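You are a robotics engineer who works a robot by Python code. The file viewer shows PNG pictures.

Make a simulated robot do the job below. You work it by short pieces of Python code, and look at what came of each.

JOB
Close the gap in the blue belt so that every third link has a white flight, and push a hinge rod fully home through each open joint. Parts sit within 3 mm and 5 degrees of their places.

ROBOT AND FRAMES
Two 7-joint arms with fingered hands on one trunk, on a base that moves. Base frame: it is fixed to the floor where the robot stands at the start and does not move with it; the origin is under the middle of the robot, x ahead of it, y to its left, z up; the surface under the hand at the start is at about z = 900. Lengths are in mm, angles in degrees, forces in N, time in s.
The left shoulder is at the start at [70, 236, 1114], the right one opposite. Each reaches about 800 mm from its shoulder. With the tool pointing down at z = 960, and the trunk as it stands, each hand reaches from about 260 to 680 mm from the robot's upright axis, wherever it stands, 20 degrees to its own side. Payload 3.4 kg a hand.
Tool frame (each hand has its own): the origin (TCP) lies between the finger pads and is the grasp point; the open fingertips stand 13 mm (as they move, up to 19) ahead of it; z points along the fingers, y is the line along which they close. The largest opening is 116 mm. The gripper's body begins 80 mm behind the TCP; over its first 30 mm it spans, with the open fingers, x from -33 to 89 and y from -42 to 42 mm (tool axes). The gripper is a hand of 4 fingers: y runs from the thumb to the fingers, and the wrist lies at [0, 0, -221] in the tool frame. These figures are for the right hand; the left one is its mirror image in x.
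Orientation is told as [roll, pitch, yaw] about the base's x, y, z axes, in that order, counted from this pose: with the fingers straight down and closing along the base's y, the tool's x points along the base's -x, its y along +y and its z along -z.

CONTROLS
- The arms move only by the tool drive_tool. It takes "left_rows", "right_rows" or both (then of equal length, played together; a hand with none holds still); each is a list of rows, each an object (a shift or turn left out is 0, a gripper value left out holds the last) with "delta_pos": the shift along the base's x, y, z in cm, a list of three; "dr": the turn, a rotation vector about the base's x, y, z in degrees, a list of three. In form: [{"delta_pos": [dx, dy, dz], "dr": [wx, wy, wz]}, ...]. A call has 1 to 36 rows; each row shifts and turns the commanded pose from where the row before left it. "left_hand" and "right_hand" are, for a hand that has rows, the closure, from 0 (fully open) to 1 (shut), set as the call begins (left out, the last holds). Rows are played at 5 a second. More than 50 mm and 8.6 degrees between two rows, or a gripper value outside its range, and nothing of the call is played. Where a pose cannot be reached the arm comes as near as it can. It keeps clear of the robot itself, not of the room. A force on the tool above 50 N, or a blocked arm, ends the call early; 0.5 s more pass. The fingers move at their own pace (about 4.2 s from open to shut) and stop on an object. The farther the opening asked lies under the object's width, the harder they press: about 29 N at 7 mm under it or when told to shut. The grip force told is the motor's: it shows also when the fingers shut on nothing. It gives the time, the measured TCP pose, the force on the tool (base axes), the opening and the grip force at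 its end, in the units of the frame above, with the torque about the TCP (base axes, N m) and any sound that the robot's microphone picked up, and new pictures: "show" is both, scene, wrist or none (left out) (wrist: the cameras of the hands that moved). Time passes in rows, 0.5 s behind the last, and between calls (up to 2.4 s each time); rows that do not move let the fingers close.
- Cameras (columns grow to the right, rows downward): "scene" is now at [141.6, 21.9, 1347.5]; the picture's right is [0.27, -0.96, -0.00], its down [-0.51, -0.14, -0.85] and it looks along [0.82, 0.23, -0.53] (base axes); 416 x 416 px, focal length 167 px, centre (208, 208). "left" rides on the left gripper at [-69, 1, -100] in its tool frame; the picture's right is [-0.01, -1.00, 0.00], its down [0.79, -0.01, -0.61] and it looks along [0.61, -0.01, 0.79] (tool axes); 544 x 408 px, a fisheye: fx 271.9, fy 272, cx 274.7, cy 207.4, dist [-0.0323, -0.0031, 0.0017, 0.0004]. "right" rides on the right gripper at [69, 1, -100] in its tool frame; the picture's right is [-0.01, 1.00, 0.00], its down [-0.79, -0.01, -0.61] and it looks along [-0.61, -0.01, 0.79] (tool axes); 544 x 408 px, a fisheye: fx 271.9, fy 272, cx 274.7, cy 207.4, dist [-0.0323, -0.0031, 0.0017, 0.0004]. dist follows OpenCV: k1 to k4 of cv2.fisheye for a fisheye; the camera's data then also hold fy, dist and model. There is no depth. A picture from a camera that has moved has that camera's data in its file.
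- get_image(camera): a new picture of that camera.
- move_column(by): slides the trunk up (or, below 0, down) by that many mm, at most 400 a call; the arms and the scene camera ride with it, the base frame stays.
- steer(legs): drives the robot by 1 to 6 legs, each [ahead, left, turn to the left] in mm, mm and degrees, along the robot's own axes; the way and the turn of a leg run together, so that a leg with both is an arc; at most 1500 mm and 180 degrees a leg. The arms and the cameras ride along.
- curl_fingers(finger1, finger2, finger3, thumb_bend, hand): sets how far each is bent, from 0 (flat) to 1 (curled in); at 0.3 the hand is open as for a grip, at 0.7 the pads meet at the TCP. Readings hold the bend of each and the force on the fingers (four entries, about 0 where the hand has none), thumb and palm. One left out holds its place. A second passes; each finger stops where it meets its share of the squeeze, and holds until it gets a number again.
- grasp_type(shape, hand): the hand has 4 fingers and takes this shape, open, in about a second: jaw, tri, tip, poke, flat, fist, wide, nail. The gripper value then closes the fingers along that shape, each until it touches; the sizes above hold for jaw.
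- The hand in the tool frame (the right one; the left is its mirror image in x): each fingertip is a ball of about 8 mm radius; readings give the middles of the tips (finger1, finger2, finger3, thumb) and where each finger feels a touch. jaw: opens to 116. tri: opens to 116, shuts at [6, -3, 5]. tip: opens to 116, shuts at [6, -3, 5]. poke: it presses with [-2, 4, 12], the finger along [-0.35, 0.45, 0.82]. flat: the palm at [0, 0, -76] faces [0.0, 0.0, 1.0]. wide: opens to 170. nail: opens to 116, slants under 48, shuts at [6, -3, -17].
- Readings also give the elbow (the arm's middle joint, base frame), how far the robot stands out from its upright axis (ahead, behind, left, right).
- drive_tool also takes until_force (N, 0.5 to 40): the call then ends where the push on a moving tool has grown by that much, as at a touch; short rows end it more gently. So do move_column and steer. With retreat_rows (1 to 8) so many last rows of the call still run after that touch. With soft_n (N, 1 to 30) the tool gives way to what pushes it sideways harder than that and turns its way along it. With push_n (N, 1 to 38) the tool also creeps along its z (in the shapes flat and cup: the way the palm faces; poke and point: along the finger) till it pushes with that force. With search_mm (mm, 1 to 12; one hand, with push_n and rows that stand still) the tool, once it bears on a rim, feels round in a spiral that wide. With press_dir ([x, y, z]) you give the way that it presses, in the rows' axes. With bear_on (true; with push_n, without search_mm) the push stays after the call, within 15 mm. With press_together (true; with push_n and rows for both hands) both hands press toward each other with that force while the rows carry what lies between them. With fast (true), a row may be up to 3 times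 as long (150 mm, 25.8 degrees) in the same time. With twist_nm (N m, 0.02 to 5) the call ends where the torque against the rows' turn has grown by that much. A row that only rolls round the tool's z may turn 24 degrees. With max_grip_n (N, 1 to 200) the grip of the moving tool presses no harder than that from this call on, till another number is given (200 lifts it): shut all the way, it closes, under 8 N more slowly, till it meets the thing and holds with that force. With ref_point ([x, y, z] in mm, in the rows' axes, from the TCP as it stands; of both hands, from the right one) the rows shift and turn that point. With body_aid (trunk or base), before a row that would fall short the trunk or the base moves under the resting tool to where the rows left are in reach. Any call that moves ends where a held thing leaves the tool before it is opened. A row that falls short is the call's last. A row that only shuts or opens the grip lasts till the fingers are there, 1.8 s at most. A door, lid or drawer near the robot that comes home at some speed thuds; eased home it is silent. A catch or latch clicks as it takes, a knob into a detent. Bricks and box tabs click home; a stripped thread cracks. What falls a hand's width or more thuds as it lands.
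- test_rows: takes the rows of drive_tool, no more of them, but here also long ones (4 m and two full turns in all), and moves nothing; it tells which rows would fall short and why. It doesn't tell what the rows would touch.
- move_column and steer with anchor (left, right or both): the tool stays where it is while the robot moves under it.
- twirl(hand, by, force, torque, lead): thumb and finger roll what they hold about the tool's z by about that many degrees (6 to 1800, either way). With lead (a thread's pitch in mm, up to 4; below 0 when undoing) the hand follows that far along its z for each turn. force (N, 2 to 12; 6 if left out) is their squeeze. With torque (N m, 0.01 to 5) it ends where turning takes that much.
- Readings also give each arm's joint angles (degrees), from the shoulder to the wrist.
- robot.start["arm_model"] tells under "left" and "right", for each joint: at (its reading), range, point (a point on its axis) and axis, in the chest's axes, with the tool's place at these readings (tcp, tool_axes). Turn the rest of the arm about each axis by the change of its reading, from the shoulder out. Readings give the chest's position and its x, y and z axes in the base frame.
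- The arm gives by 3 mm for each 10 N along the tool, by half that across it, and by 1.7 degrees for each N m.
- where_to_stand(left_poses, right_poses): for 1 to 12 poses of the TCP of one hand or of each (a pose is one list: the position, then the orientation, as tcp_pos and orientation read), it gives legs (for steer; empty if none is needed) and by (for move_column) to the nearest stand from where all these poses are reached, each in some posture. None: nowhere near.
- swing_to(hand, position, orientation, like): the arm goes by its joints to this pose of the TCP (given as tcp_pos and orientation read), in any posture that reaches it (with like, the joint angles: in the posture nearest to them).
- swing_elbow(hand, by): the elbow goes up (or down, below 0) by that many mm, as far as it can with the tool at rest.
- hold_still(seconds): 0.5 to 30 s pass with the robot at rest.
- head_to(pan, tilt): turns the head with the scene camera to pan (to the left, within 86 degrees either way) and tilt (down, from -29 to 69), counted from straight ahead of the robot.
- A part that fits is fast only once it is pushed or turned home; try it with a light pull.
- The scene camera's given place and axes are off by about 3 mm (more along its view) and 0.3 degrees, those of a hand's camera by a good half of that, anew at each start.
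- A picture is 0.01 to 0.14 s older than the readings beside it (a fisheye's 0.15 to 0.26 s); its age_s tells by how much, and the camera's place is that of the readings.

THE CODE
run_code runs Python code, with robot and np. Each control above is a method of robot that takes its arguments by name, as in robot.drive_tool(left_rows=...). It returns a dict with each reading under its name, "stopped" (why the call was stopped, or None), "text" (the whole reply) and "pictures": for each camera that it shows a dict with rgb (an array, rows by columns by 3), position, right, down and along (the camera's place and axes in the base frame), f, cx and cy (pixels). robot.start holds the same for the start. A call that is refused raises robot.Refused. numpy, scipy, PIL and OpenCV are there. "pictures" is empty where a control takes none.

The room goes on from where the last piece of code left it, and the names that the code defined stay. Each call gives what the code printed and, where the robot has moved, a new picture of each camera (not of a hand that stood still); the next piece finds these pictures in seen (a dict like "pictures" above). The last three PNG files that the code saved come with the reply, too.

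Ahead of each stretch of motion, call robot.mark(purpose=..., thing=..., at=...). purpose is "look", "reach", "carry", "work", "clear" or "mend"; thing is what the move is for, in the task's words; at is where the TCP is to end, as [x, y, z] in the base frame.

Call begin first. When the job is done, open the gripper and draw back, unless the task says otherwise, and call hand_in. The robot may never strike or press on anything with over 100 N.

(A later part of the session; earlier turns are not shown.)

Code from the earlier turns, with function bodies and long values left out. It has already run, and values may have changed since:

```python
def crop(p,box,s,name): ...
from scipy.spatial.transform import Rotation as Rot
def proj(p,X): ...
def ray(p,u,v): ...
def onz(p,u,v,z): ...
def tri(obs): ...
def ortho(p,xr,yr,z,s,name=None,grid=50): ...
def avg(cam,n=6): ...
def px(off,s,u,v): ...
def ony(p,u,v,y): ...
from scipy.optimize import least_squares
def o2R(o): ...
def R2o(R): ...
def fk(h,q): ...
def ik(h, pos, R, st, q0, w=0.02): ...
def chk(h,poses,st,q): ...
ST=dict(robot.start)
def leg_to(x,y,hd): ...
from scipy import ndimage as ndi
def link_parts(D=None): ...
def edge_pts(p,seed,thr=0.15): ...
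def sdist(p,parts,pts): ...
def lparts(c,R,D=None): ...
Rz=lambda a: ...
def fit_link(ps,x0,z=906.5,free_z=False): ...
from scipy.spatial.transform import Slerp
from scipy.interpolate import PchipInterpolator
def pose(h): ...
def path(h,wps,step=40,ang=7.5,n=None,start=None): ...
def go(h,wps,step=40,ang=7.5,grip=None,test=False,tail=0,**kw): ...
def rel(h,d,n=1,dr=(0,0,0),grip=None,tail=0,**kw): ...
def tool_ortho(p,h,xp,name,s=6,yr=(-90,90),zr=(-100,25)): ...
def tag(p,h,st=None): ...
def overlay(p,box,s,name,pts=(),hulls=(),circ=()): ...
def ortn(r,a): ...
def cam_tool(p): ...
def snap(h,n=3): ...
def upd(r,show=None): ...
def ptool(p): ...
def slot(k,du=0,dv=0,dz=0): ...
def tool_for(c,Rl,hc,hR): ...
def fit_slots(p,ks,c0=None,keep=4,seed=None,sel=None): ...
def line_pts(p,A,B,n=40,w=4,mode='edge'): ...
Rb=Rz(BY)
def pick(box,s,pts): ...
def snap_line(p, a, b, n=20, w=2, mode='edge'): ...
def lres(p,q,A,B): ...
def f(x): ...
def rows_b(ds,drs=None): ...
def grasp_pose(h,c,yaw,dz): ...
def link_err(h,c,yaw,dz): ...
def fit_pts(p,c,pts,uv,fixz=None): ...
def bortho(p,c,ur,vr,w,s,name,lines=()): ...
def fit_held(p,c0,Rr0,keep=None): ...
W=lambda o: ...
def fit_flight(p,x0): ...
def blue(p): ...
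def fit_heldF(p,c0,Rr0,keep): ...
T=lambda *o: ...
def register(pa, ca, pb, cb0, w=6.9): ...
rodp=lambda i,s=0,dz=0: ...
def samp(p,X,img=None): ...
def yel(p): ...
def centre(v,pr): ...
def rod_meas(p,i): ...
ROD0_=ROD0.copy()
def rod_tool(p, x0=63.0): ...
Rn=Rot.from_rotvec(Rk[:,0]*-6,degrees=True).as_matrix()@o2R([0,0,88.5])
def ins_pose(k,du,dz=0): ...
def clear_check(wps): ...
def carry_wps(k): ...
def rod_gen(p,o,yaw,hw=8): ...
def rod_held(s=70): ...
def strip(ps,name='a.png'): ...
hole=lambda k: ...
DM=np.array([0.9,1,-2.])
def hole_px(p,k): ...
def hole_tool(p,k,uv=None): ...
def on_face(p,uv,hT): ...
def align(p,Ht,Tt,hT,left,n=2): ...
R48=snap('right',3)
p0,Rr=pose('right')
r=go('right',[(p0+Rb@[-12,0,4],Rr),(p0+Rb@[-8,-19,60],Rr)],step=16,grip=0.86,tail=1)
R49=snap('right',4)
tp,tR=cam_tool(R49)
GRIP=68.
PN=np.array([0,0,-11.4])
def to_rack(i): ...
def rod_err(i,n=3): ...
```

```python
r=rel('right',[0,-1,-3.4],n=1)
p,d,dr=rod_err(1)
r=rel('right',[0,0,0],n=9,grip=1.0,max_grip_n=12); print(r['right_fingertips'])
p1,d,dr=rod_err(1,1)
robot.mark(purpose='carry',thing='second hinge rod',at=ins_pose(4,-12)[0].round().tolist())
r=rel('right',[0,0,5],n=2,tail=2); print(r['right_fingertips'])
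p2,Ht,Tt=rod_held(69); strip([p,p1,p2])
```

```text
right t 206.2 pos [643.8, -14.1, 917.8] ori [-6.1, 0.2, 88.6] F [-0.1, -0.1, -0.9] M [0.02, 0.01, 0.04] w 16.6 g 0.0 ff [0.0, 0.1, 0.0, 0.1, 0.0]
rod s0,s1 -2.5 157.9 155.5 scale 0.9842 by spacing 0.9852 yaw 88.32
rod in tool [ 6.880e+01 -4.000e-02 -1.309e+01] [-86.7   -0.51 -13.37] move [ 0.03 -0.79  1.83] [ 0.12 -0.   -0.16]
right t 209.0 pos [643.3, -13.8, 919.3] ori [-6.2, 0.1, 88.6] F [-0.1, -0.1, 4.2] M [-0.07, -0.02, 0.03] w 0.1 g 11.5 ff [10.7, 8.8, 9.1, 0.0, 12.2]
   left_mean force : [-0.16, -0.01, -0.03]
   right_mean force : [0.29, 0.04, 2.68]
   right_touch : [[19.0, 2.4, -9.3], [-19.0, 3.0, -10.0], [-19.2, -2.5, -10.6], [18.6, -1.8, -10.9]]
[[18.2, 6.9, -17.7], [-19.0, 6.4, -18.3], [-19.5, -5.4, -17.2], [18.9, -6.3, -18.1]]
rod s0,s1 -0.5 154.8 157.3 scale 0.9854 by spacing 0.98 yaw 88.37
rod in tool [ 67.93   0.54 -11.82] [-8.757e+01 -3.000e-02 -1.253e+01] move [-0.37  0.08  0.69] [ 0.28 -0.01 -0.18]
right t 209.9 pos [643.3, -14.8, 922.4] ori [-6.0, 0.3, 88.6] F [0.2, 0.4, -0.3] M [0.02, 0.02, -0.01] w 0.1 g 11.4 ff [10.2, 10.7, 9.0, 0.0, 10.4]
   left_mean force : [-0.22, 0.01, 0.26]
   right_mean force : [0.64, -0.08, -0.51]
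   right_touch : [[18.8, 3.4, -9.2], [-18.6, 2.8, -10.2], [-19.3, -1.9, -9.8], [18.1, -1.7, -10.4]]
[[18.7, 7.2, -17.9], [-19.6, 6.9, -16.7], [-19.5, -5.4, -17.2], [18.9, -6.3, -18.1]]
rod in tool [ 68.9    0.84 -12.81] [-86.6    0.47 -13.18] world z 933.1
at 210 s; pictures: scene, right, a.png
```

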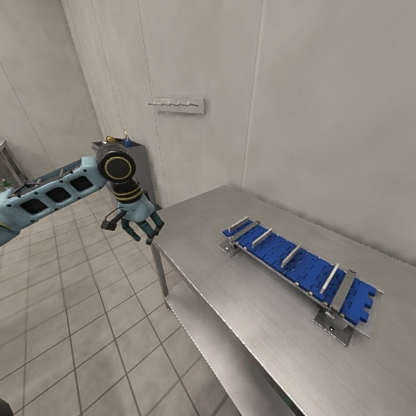

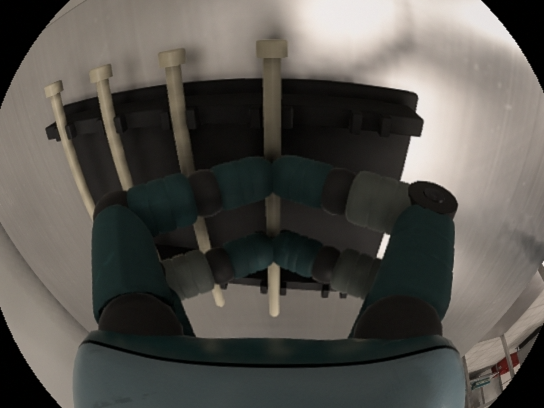

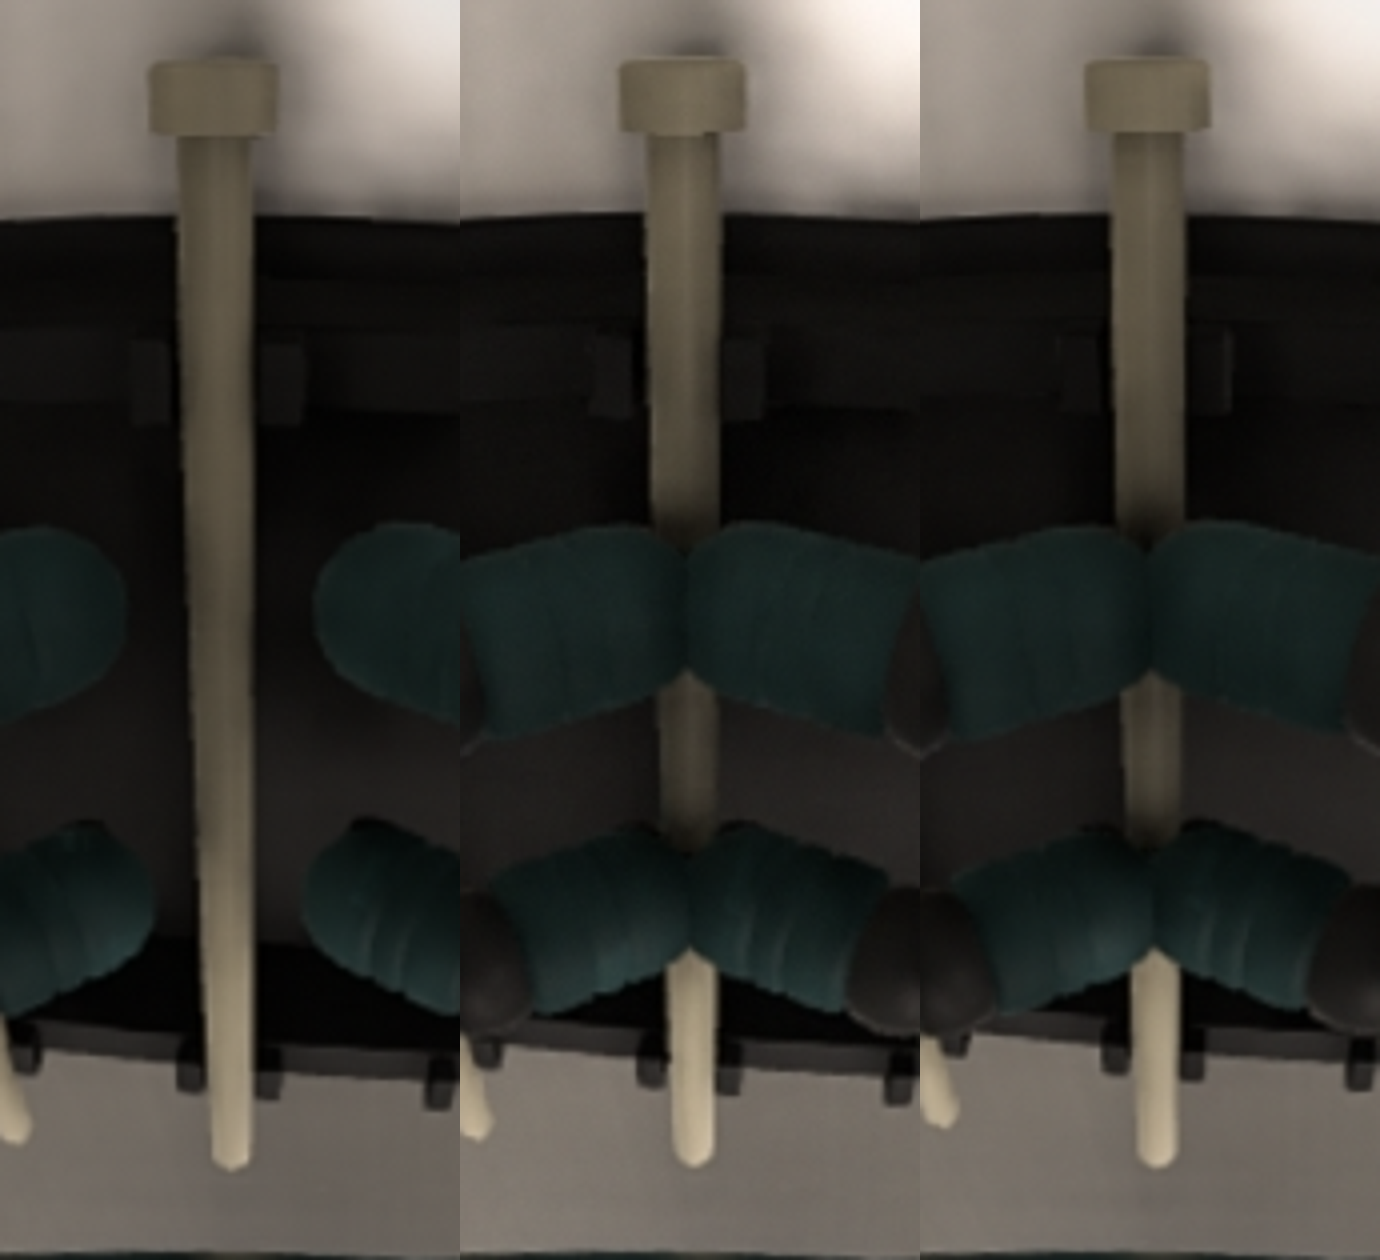

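```python
def path(h,wps,step=40,ang=7.5,n=None,start=None,ramp=0.16):
    p0,Rr0=start or pose(h); Ps=[p0]+[np.array(w[0],float) for w in wps]; Rs=Rot.from_matrix([Rr0]+[w[1] for w in wps])
    d=[max(np.linalg.norm(Ps[i+1]-Ps[i])/step,np.degrees((Rs[i+1]*Rs[i].inv()).magnitude())/ang,1e-3) for i in range(len(wps))]
    T=np.r_[0,np.cumsum(d)]; fp=PchipInterpolator(T,np.array(Ps)); fr=Slerp(T,Rs); m=n or max(1,int(np.ceil(T[-1])))
    while True:
        x=(np.arange(m)+0.5)/m; v=np.minimum(1,np.minimum(x,1-x)/ramp); s=np.r_[0,np.cumsum(v)]/v.sum(); t=np.clip(s*T[-1],0,T[-1]); pp=fp(t); rr=fr(t)
        dp=np.diff(pp,axis=0); dr=np.degrees((rr[1:]*rr[:-1].inv()).as_rotvec())
        if n or (np.linalg.norm(dp,axis=1).max()<49.5 and np.linalg.norm(dr,axis=1).max()<8.5): break
        m+=1
    return [dict(delta_pos=(a/10).tolist(),dr=b.tolist()) for a,b in zip(dp,dr)]
def carry_wps(k):
    p0,Rr=pose('right'); e=ins_pose(k,-11,0.5)
    w=[(p0+[0,0,20],Rr),(p0+[-12,18,55],Rz(-5)@Rr),([0.5*(565+p0[0])-20,165,1000],o2R([-3,0,54])),([492,325,998],o2R([0,0,24]))]
    return w+[(e[0]+Rb@[-13,-30,22],o2R([0,0,6])),(e[0]+Rb@[-7,-3,2],e[1]),e]
def carry(k):
    wps=carry_wps(k); t=robot.test_rows(right_rows=path('right',wps,28,5.5))['text']
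    if not t.startswith('every'): print(t); return False
    go('right',wps,step=28,ang=5.5,tail=1); return True
TIP=Tt.copy()
if carry(4):
    p,Ht,Tt=rod_held(69); tp,tR=cam_tool(p); hT=hole_tool(p,4); print('hole - tip',Rb.T@tR@(hT-Tt),R2o(tR))
    overlay(p,(195,270,355,345),9,'a.png',pts=[hole_px(p,4),proj(ptool(p),Tt)])
```

```text
right t 216.1 pos [461.1, 583.8, 943.7] ori [-0.2, -0.6, 3.1] F [-0.1, -0.4, 0.3] M [0.03, -0.04, -0.04] w 0.1 g 12.3 ff [10.3, 10.8, 9.0, 0.0, 10.4]
   right_touch : [[19.8, 2.6, -9.0], [-18.1, 3.2, -9.5], [-18.5, -2.3, -9.9], [18.1, -1.9, -10.7]]
rod in tool [ 67.93   0.62 -14.12] [-8.757e+01 -3.000e-02 -1.264e+01] world z 955.0
hole px [273.24 325.04] range 191.2 miss [-0.5  -0.08 -0.97]
hole - tip [11.77924587 -0.33111564  0.5169544 ] [-0.32457912 -0.5448371   3.12652954]
at 216 s; pictures: scene, right, a.png
```

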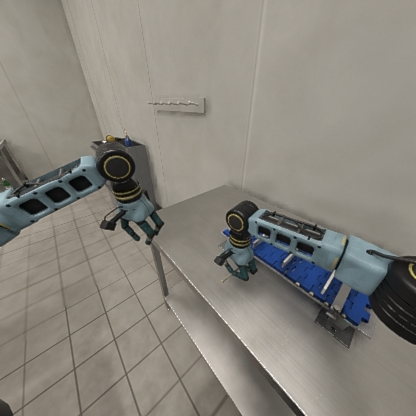

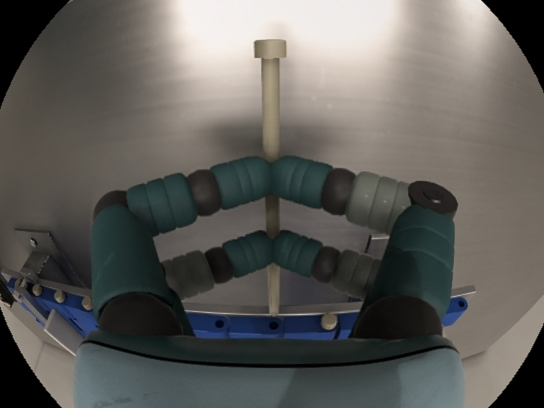

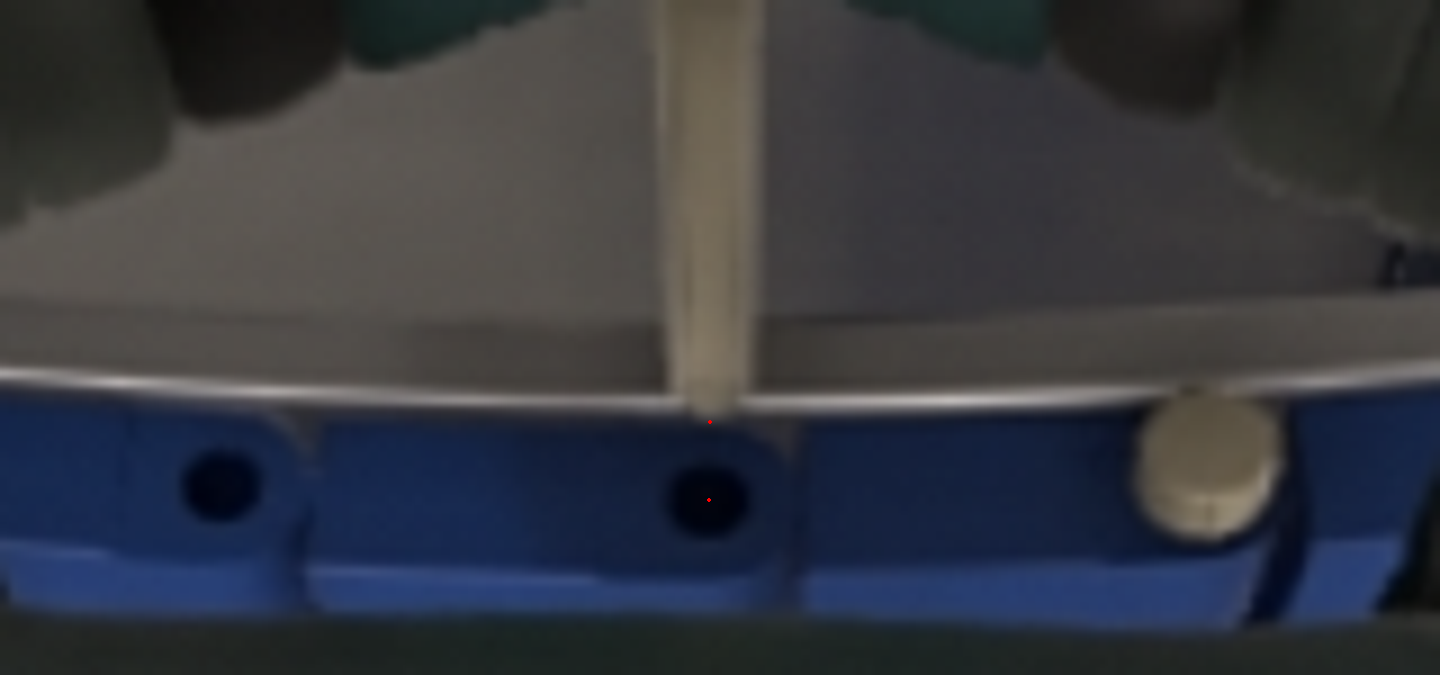

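```python
def merge(Hr,Tr,Hn,Tn): return np.array([Hr[0],Hn[1],Hr[2]+0.3]),np.array([Tr[0],Tn[1],Tr[2]+0.3])
def align(p,Ht,Tt,hT,left,n=2):
    tp,tR=cam_tool(p); a=tR@(Tt-Ht); a/=np.linalg.norm(a); w=np.cross(a,Rb[:,0])*0.8
    d=tR@hT-Rb@[left,0,0]-Rot.from_rotvec(w).as_matrix()@tR@Tt; return rel('right',d,n=n,dr=np.degrees(w),tail=1)
def track(pa,pb,hTa):
    # follow the belt's face from picture pa to pb by the features beside the rod
    ta,Ra=cam_tool(pa); tb,Rb_=cam_tool(pb); V,Wz=np.meshgrid(np.r_[np.arange(-46,-5,0.5),np.arange(5,46,0.5)],np.arange(-7,9,0.5)); X=np.stack([V*0,V,Wz],-1).reshape(-1,3)@Rb.T
    def hp(p):
        g=np.log(p['rgb'][...,2].astype(float)+10); return ndi.gaussian_filter(g,1.0)-ndi.gaussian_filter(g,4)
    ca=ta+Ra@hTa; A=samp(pa,X+ca,hp(pa)); gb=hp(pb); f=lambda x:samp(pb,X+ca+Rb@[0,x[0]-10,x[1]-10],gb)-A
    x0=min([(10+i,10+j) for i in range(-5,6) for j in range(-5,6)],key=lambda x:abs(f(x)).sum()); s=least_squares(f,np.array(x0,float),diff_step=0.01,loss='soft_l1',f_scale=0.05)
    return proj(pb,ca+Rb@[0,s.x[0]-10,s.x[1]-10])
Hr,Tr=np.array([68.9,0.84,-12.81]),np.array([-86.6,0.47,-13.18]); Ht,Tt=merge(Hr,Tr,Ht,Tt)
pa,hTa=p,hT
r=align(p,Ht,Tt,hT,4)
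p=snap('right',3); tp,tR=cam_tool(p); hT=hole_tool(p,4,track(pa,p,hTa)); err=Rb.T@tR@(hT-Tt); print('hole - tip',err,R2o(tR))
overlay(p,(215,290,335,342),12,'a.png',pts=[proj(ptool(p),hT),proj(ptool(p),Tt)])
```

```text
right t 216.9 pos [470.8, 583.3, 944.9] ori [-0.3, 0.3, 3.9] F [-0.3, -0.7, -0.4] M [-0.02, -0.01, -0.02] w 0.1 g 11.7 ff [10.3, 10.8, 8.9, 0.1, 10.4]
   right_touch : [[19.9, 2.9, -9.1], [-18.0, 3.0, -10.3], [-19.2, -2.0, -9.9], [17.6, -2.0, -10.4]]
hole px [275.09 318.16] range 183.0 miss [-0.39 -1.01 -0.68]
hole - tip [ 3.22167959  1.10944563 -0.17296816] [-0.32656497  0.43942543  3.8403887 ]
at 217 s; pictures: scene, right, a.png
```

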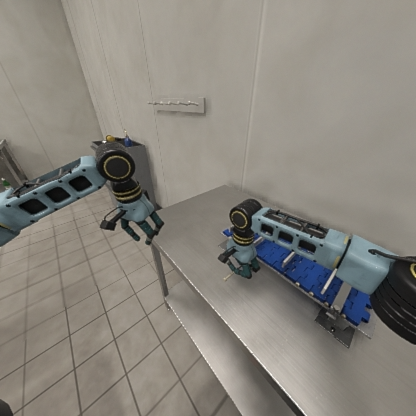

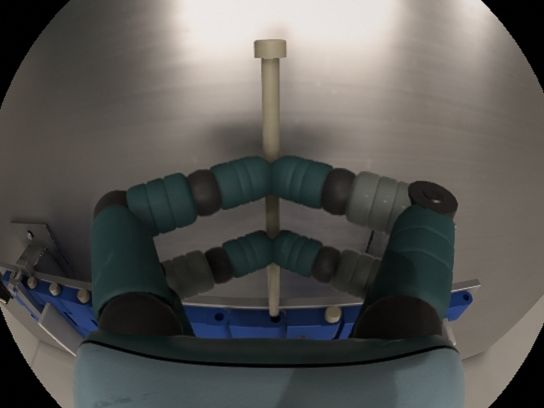

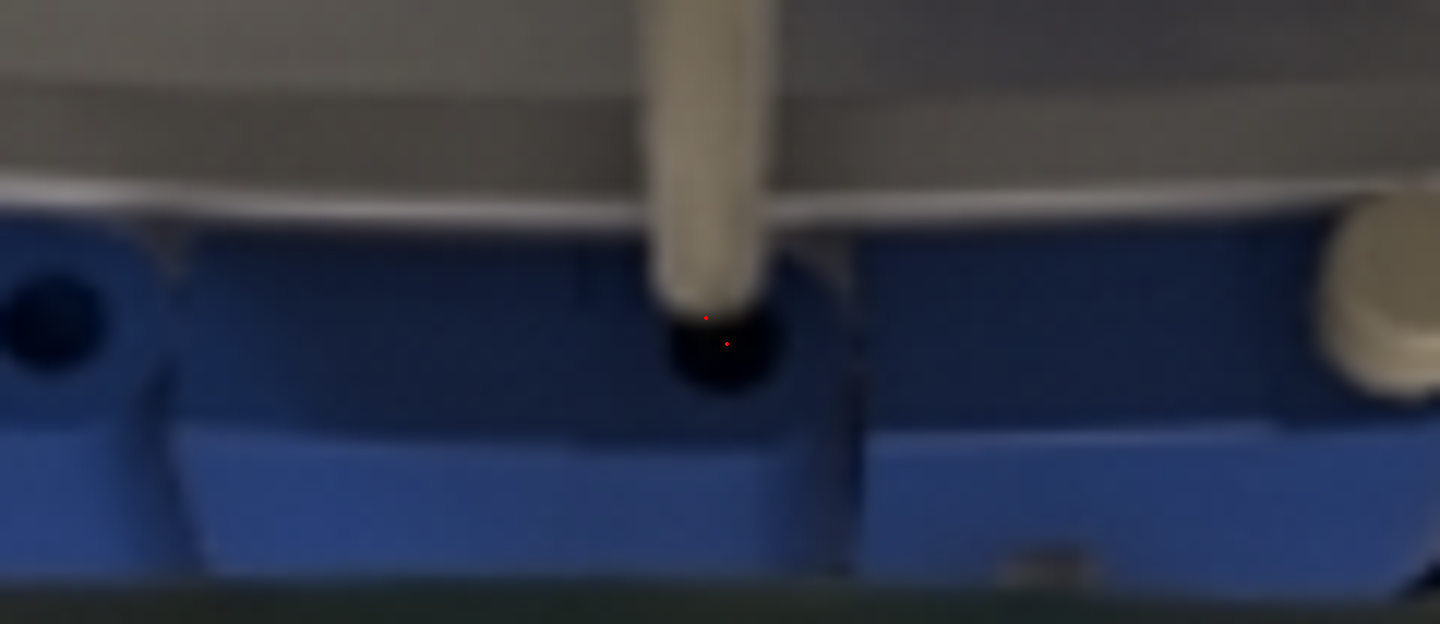

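```python
print(pose('right')); print(err,Ht,Tt)
```

```text
(array([470.8, 583.3, 944.9]), array([[-0.9976706 , -0.06804171, -0.00486764],
       [-0.06801436,  0.99766874, -0.00557996],
       [ 0.00523596, -0.00523589, -0.99997258]]))
[ 3.22167959  1.10944563 -0.17296816] [ 68.9          0.61975979 -12.51      ] [-8.66000000e+01 -2.58232228e-02 -1.28800000e+01]
at 217 s; pictures: none, as the robot has not moved
```

```python
p0,Rr=pose('right')
robot.mark(purpose='work',thing='hinge rod',at=(p0+Rb@[54,1,0]).round().tolist())
r=upd(robot.drive_tool(right_rows=rows_b([(1,err[1],err[2])]+[(2.1,0,0)]*7),until_force=3.5),['right'])
print(r['stopped'] if isinstance(r,dict) else r)
```

```text
right t 219.0 pos [485.7, 583.3, 943.9] ori [-0.3, 0.0, 4.0] F [-1.1, 0.6, 2.3] M [0.02, -0.16, 0.08] w 0.1 g 12.0 ff [9.8, 12.8, 10.6, 0.0, 10.7]
   right_touch : [[20.2, 2.8, -9.3], [-16.7, 2.6, -10.5], [-18.2, -2.3, -10.1], [18.6, -2.4, -10.1]]
None
at 219 s; pictures: scene, right
```

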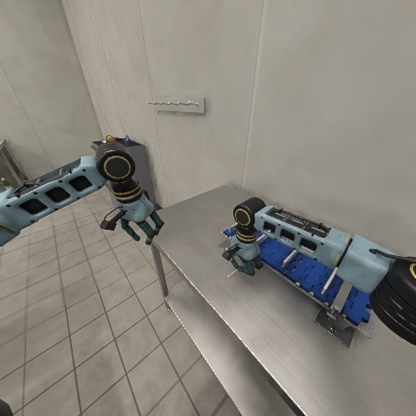

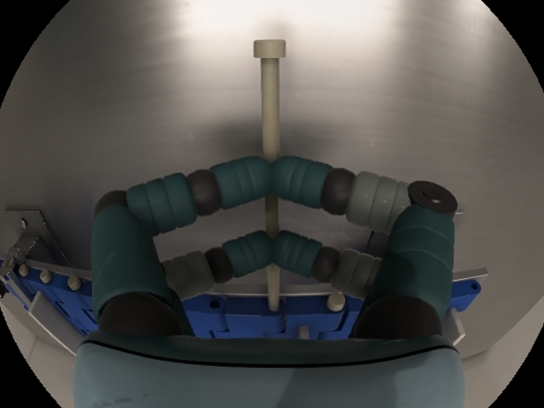

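```python
p=snap('right',2); overlay(p,(225,265,325,340),8,'a.png',[hole(4)],[])
p,Hn,Tn=rod_held(69); print(Hn,Tn)
```

```text
Traceback (most recent call last):
  File "code96", line 1, in <module>
    p=snap('right',2); overlay(p,(225,265,325,340),8,'a.png',[hole(4)],[])
                       ~~~~~~~^^^^^^^^^^^^^^^^^^^^^^^^^^^^^^^^^^^^^^^^^^^^
  File "code14", line 14, in overlay
    for q in pts: u,v=T(q); D.ellipse([u-1.5,v-1.5,u+1.5,v+1.5],fill='red')
                      ~^^^
  File "code14", line 13, in <lambda>
    T=lambda uv:(np.asarray(uv)-box[:2]+0.5)*s
                 ~~~~~~~~~~~~~~^~~~~~~~
ValueError: operands could not be broadcast together with shapes (3,) (2,)
at 219 s; pictures: none, as the robot has not moved
```

```python
overlay(p,(225,265,325,340),8,'a.png',[proj(p,hole(4))],[])
p,Hn,Tn=rod_held(69); print(Hn,Tn)
```

```text
rod in tool [67.68  0.24 -7.73] [-87.82   0.21  -7.83] world z 950.9
[67.67554525  0.24350301 -7.72886302] [-87.82441916   0.20642021  -7.8338122 ]
at 219 s; pictures: a.png
```

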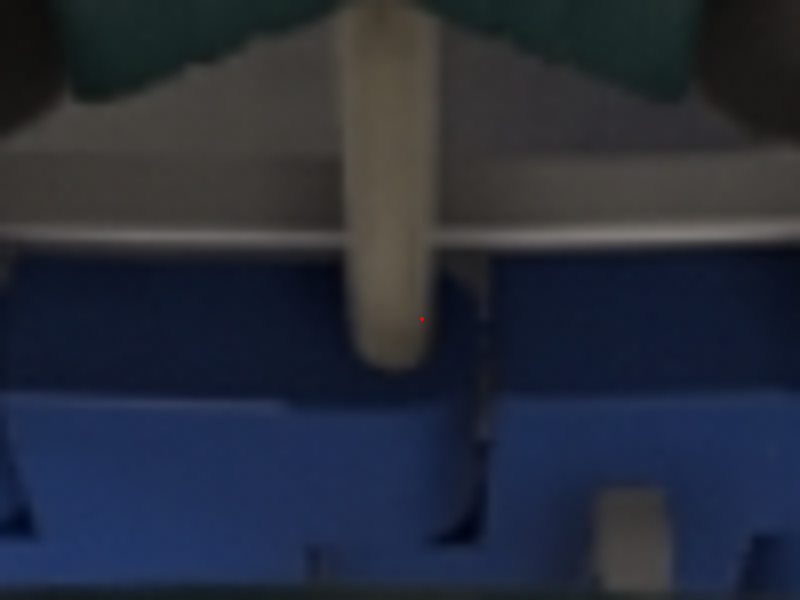

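```python
r=upd(robot.drive_tool(right_rows=rows_b([(3.7,0.3,0.6)]+[(3.7,0,0)]*9),until_force=7),['right']); print(r['stopped'])
```

```text
right t 221.4 pos [522.1, 584.5, 946.3] ori [-0.3, 0.3, 3.8] F [0.3, -0.1, -0.6] M [-0.01, 0.05, 0.02] w 0.1 g 12.0 ff [10.2, 11.1, 9.7, 0.0, 11.4]
   right_touch : [[19.6, 3.0, -9.0], [-17.1, 3.0, -10.0], [-19.4, -2.1, -10.0], [18.1, -2.4, -10.1]]
None
at 221 s; pictures: scene, right
```

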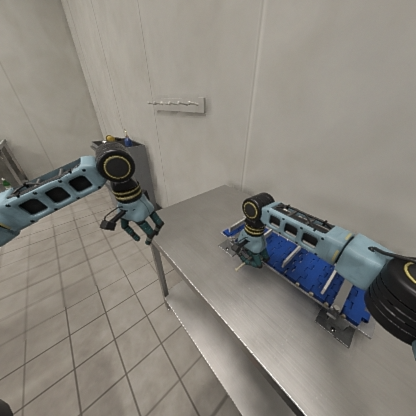

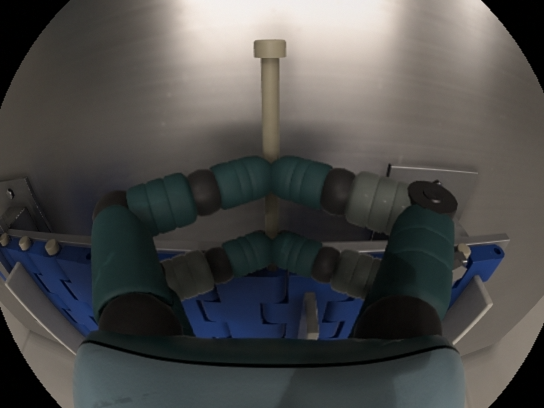

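```python
def behind(low):
    p0,Rr=pose('right'); robot.mark(purpose='reach',thing='hinge rod head',at=(p0+Rb@[-104,0,-low]).round().tolist())
    l=low+0.5
    r=upd(robot.drive_tool(right_rows=rows_b([(0,0,0.5)]+[(0,0,0)]*3+[(-8,0,0),(-20,0,0),(-26,0,0),(-26,0,-.2*l),(-16,0,-.5*l),(-8,0,-.3*l)]),right_hand=0.86),['right']); print(r['stopped']); return r
r=behind(2.5)
```

```text
right t 224.7 pos [419.5, 578.4, 946.6] ori [-0.2, 0.2, 3.9] F [0.0, 0.0, -0.4] M [0.02, 0.0, 0.0] w 15.9 g 0.1 ff [0.0, 0.0, 0.0, 0.0, 0.0]
None
at 225 s; pictures: scene, right
```

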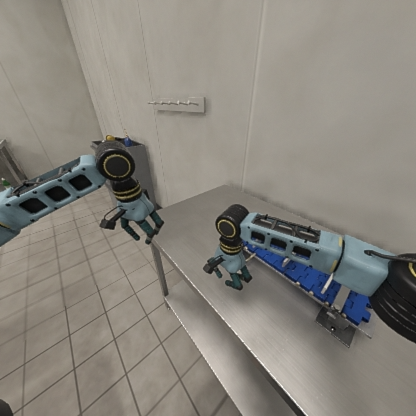

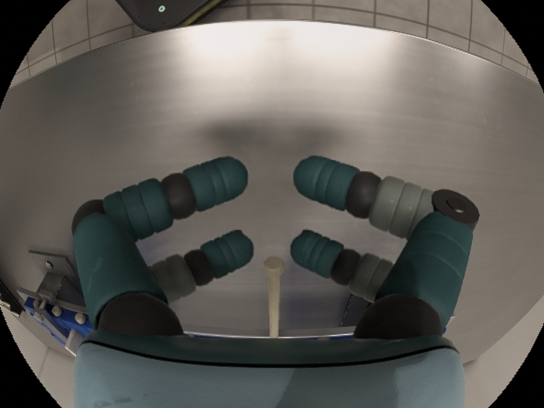

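```python
p=snap('right',3); tp,tR=cam_tool(p); print(tp,p['tp'],R2o(tR))
pts=[proj(p,tp+tR@np.array([x,0,z])) for x,z in [(-35,-15),(-35,-12),(-35,-18),(-41,-15)]]; print(np.round(pts,1))
overlay(p,(225,225,325,340),7,'a.png',pts,[])
print(ST['right_joints'] if 'right_joints' in ST else list(ST.keys()))
```

```text
[421.75940551 577.92445268 943.93408736] [419.5 578.4 946.6] [-0.35969328  0.14821461  3.75385429]
[[272.2 269. ]
 [272.2 264.5]
 [272.1 273.6]
 [272.3 276.3]]
['stopped', 'text', 'time_s', 'left_tcp_pos', 'left_orientation', 'left_force', 'left_moment', 'left_gripper_width', 'left_grip_force', 'left_shape', 'left_bend', 'left_finger forces', 'left_fingertips', 'left_joint angles', 'left_elbow', 'right_tcp_pos', 'right_orientation', 'right_force', 'right_moment', 'right_gripper_width', 'right_grip_force', 'right_shape', 'right_bend', 'right_finger forces', 'right_fingertips', 'right_joint angles', 'right_elbow', 'trunk travel left (down, up)', 'robot x, y, heading', 'stands out', 'chest position', 'chest axes', 'head pan, tilt', 'pictures', 'arm_model', "right joints allow a turn about the tool's z of", 'left_mean force', 'right_mean force', 'stopped in row 3 (right hand)', 'right_touch', 'stopped in row 9 (right hand)', 'stopped in row 5 (right hand)', "left joints allow a turn about the tool's z of", 'left_touch', 'stopped in row 4 (left hand)', 'stopped in row 10 (left hand)']
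at 225 s; pictures: a.png
```

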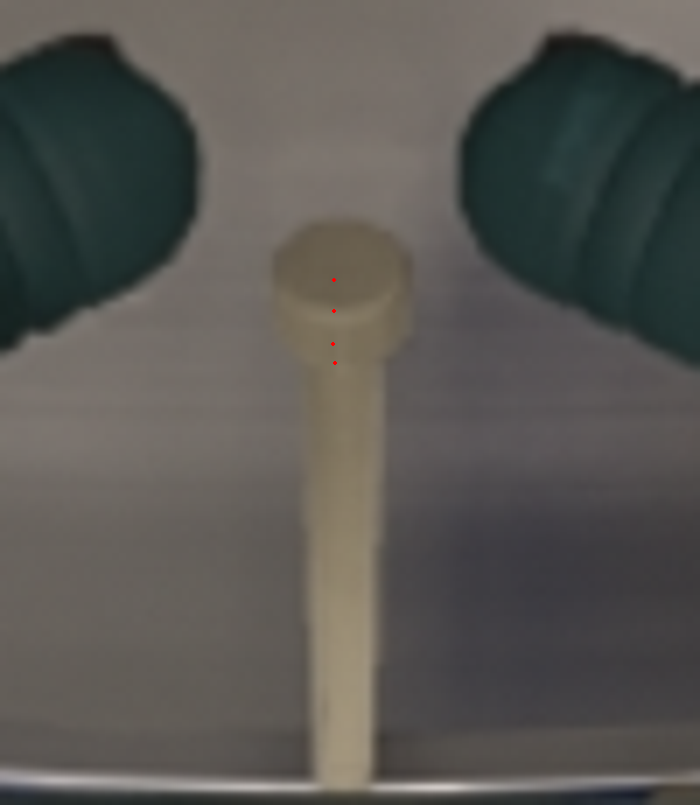

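```python
r=rel('right',Rb@[0,0.5,-3.0],n=3,grip=1.0)
p0,Rr=pose('right'); robot.mark(purpose='work',thing='hinge rod',at=(p0+Rb@[108,0,0]).round().tolist())
p=snap('right',2); tp,tR=cam_tool(p); print(tp)
overlay(p,(225,215,325,330),6,'a.png',[proj(p,tp+tR@np.array([x,0,z])) for x,z in [(-35,-15),(-35,-12),(-35,-18)]],[])
```

```text
right t 225.8 pos [420.8, 580.1, 939.1] ori [-0.2, 0.3, 3.9] F [-0.2, -0.2, 0.2] M [-0.01, 0.0, 0.0] w 0.2 g 2.7 ff [0.0, 0.0, 0.0, 0.1, 0.1]
[422.53056981 578.19554089 938.17789632]
at 226 s; pictures: scene, right, a.png
```

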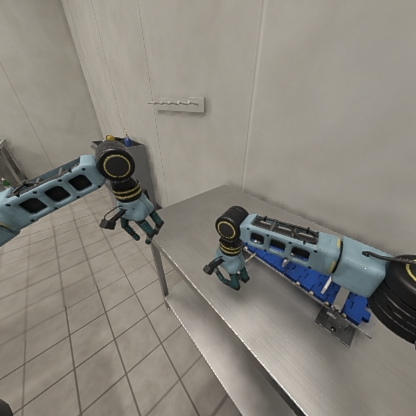

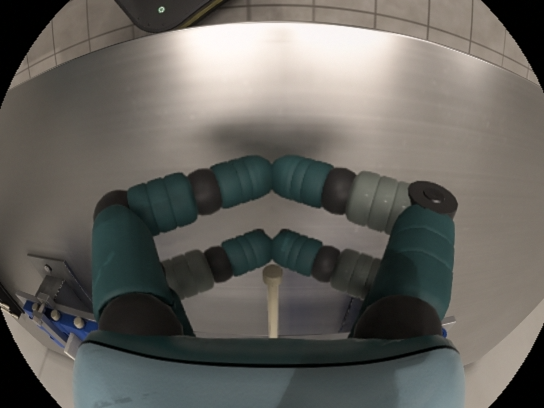

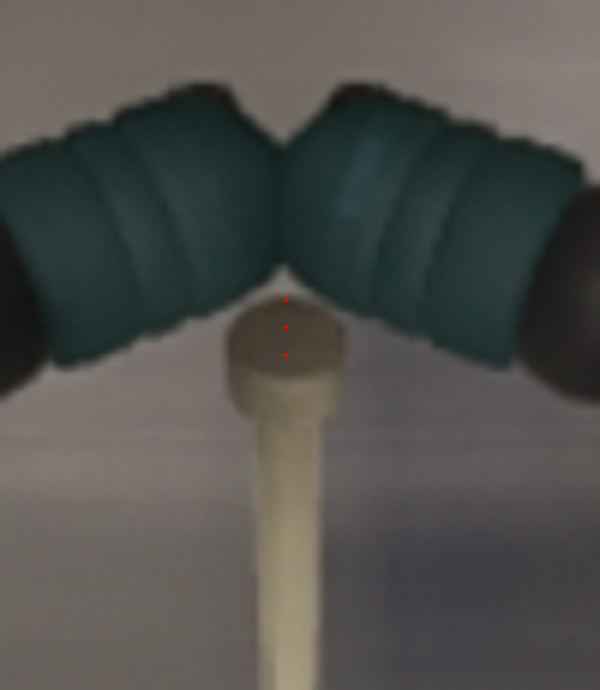

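```python
r=upd(robot.drive_tool(right_rows=rows_b([(4,0,1.2)]+[(4.85,0,0.06)]*19),until_force=10),['right']); print(r['stopped'])
p=snap('right',2); tp,tR=cam_tool(p); print(Rb.T@(tp-hole(4)),Rb.T@(p['tp']-hole(4)))
overlay(p,(205,215,345,330),6,'a.png',[proj(p,hole(4))],[])
```

```text
right t 230.2 pos [514.3, 586.5, 942.5] ori [-0.3, 0.3, 3.9] F [-0.2, -0.4, -0.8] M [0.02, 0.0, -0.03] w 0.2 g 2.6 ff [0.0, 0.0, 0.1, 0.1, 0.0]
None
[-43.93165485  -0.53698335 -15.87565963] [-45.3508544   0.7113073 -14.1      ]
at 230 s; pictures: scene, right, a.png
```

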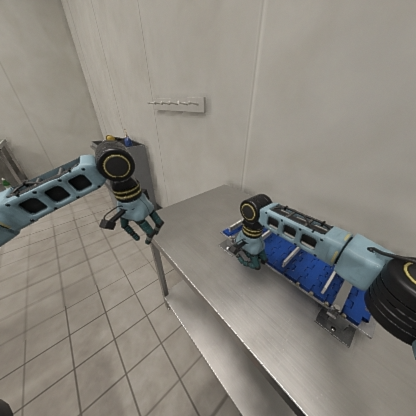

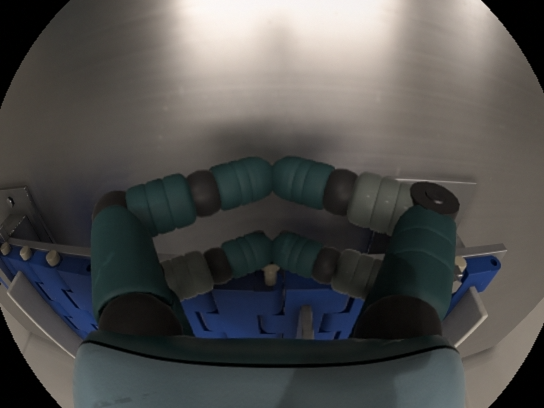

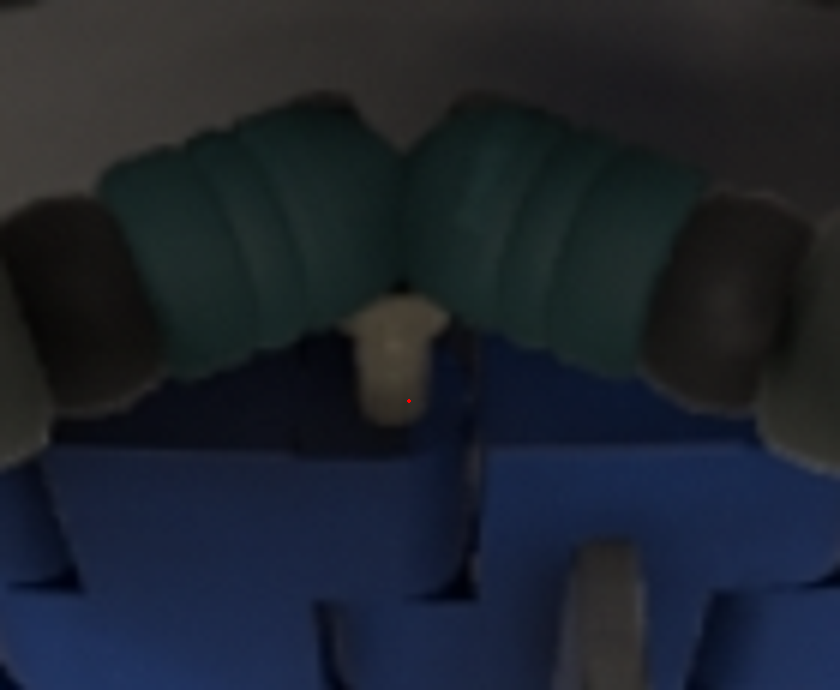

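```python
r=upd(robot.drive_tool(right_rows=rows_b([(2.8,0,0)]*3+[(1,0,0)]*11+[(0,0,0)]*3),until_force=20),['right']); print(r['stopped']); print([l for l in r['text'].split('\n') if 'sound' in l or 'click' in l or 'mean' in l])
p=snap('right',2); tp,tR=cam_tool(p); print(Rb.T@(tp-hole(4)),Rb.T@(p['tp']-hole(4)))
overlay(p,(205,215,345,330),6,'a.png',[proj(p,hole(4))],[])
```

```text
right t 233.9 pos [530.6, 588.6, 945.3] ori [-0.3, 0.1, 3.9] F [-11.4, -2.4, 0.3] M [0.02, -0.2, -0.05] w 0.2 g 3.2 ff [0.0, 3.9, 9.5, 0.1, 0.0]
   left_mean force : [-0.09, -0.09, 0.2]
   right_mean force : [-9.83, -1.55, 0.89]
   right_touch : [None, [-21.7, 2.5, -15.7], [-22.9, -3.6, -16.5], None]
None
['left_mean force: [-0.09, -0.09, 0.2]', 'right_mean force: [-9.83, -1.55, 0.89]']
[-27.4693463   -1.35193334 -15.01532994] [-28.95115864   1.78367796 -11.3       ]
at 234 s; pictures: scene, right, a.png
```

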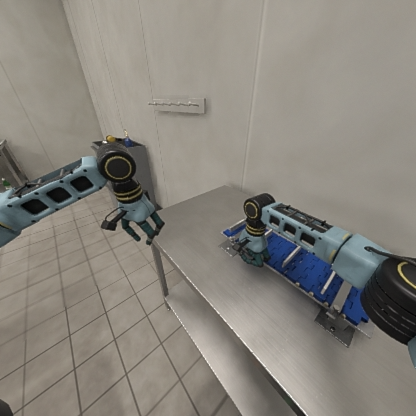

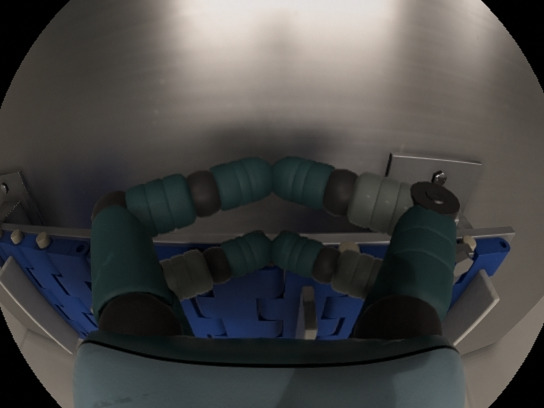

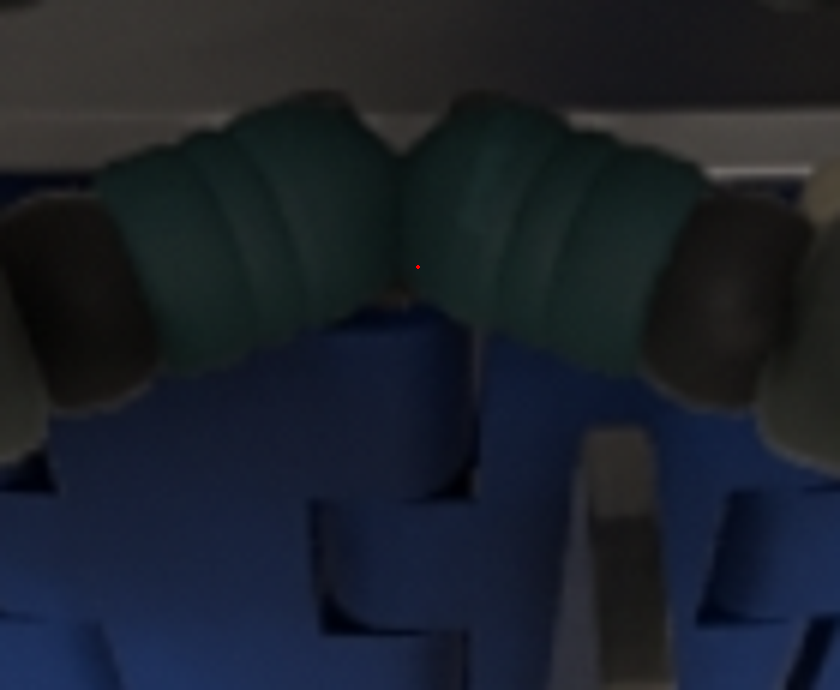

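```python
r=upd(robot.drive_tool(right_rows=rows_b([(0.6,0,0)]*2+[(0,0,0)]),until_force=12),['right']); print(r['stopped'])
def back(k):
    p0,Rr=pose('right'); robot.mark(purpose='clear',thing='hinge rod',at=(p0+Rb@[-42,-25,45]).round().tolist())
    go('right',[(p0+Rb@[-14,0,3],Rr),(p0+Rb@[-42,-25,45],Rr)],step=18,grip=0.86,tail=1)
    p=snap('right',3); tp,tR=cam_tool(p); bortho(p, slot(k,0,0,1.1)-tR@DM,(-100,-20),(-110,70),5,10,'a.png'); return p
p=back(4)
```

```text
right t 235.1 pos [530.7, 588.4, 945.3] ori [-0.3, -0.1, 3.9] F [-12.7, -1.2, 3.3] M [0.03, -0.26, -0.05] w 0.2 g 2.9 ff [0.0, 5.8, 11.6, 0.1, 0.0]
   right_touch : [None, [-21.8, 2.1, -15.6], [-22.8, -4.5, -14.9], None]
None
right t 236.6 pos [494.2, 562.0, 987.6] ori [-0.3, 0.1, 3.9] F [0.9, 0.5, 0.4] M [-0.02, -0.01, 0.0] w 16.8 g 0.1 ff [0.1, 0.0, 0.0, 0.0, 0.0]
at 237 s; pictures: scene, right, a.png
```

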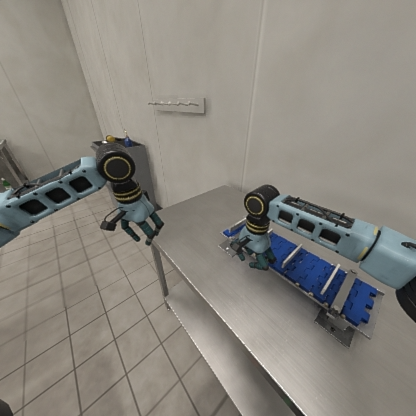

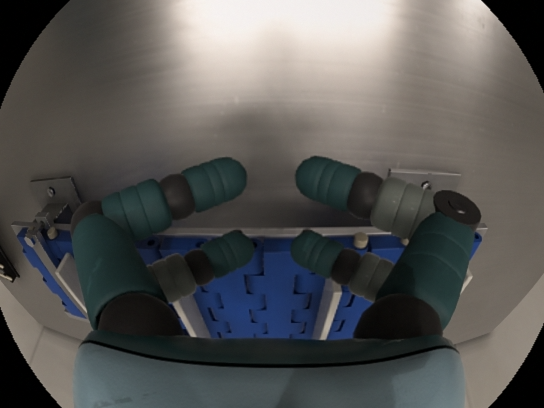

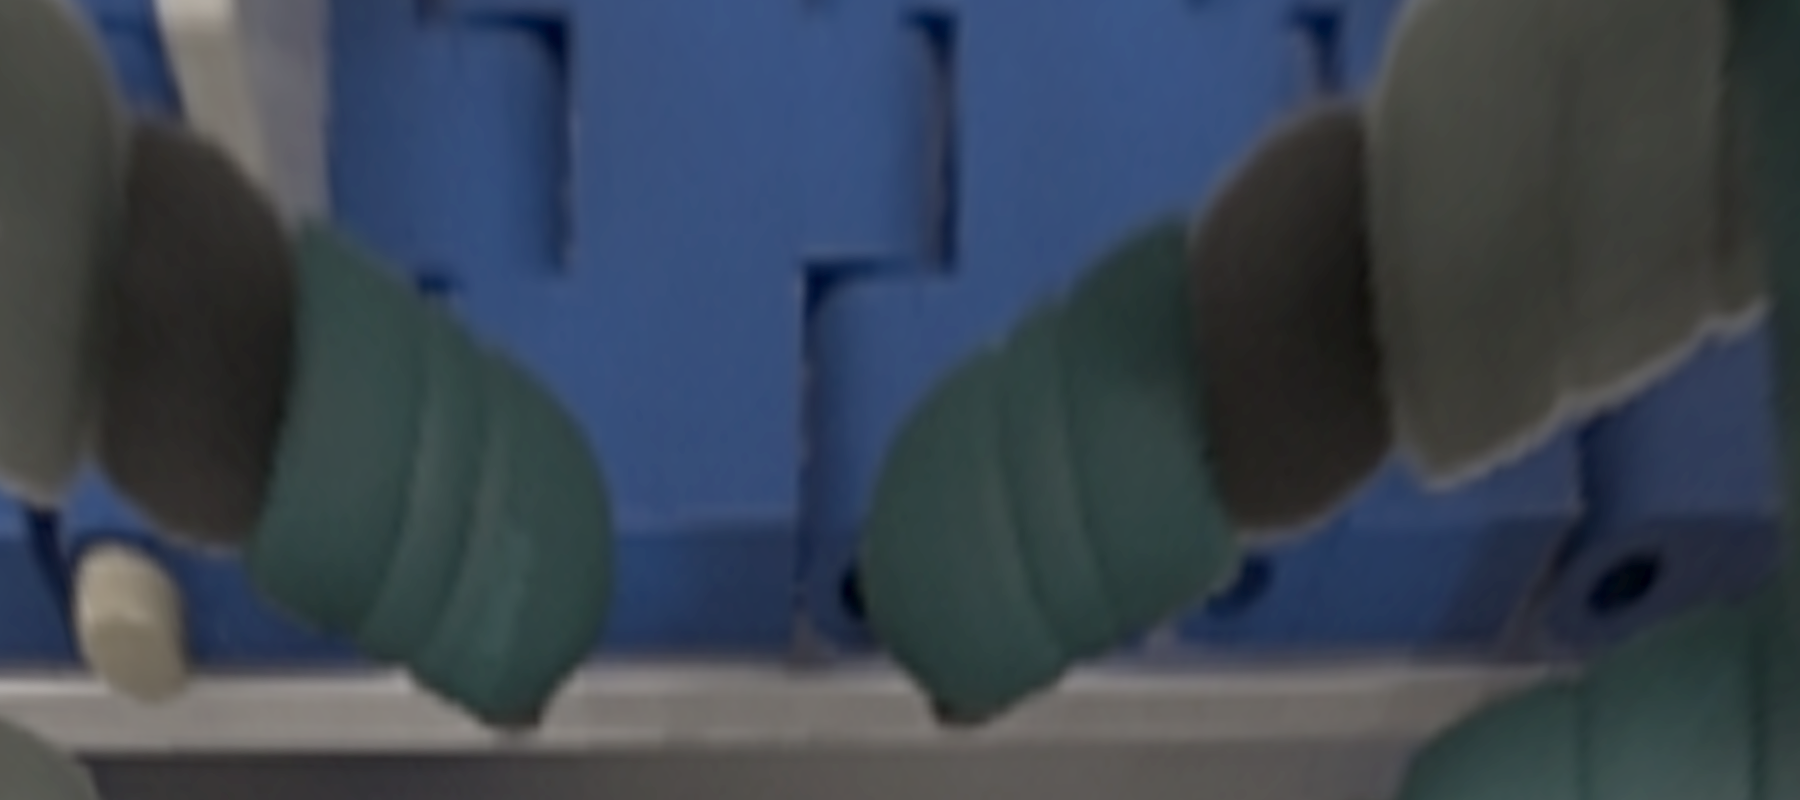

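```python
if to_rack(2):
    p,d,dr=rod_err(2)
```

```text
right t 241.5 pos [682.6, -15.0, 933.5] ori [-5.9, 0.1, 88.2] F [0.5, 0.2, 0.5] M [-0.02, -0.01, 0.01] w 16.8 g 0.0 ff [0.0, 0.0, 0.0, 0.1, 0.1]
rod s0,s1 0.3 157.3 154.9 scale 1.0058 by spacing 0.973 yaw 88.34
rod in tool [66.44  4.96  3.09] [-89.06   5.36   3.54] move [ -3.51   1.72 -15.14] [-0.18  0.01  0.13]
at 241 s; pictures: scene, right
```

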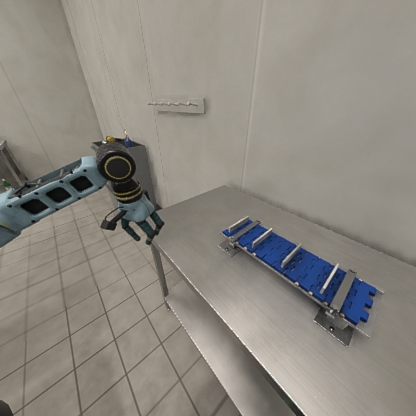

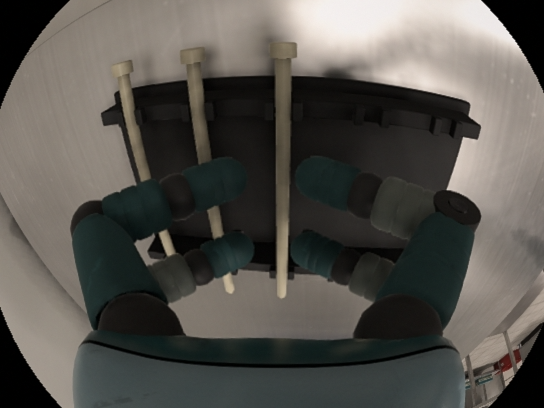

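```python
rows=[dict(delta_pos=[d[0]/20,d[1]/20,-0.35],dr=(dr/2).tolist())]*2+[dict(delta_pos=[0,0,(d[2]+7)/20])]*2+[{}]
r=upd(robot.drive_tool(right_rows=rows,until_force=5),['right']); print(r['stopped'])
p,d,dr=rod_err(2)
s=avg('scene',4); crop(s,(210,205,390,355),6,'a.png') if True else None
```

```text
right t 242.8 pos [678.0, -12.7, 919.9] ori [-5.8, 0.3, 88.5] F [-0.4, -0.2, 0.5] M [-0.01, 0.0, 0.03] w 16.8 g 0.0 ff [0.1, 0.0, 0.1, 0.0, 0.1]
None
rod s0,s1 0.7 155.6 157.0 scale 0.9949 by spacing 0.9522 yaw 88.37
rod in tool [68.78 -1.13 -9.77] [-86.72  -1.56 -10.11] move [ 1.44 -0.82 -1.33] [ 0.14 -0.   -0.15]
at 243 s; pictures: scene, right, a.png
```

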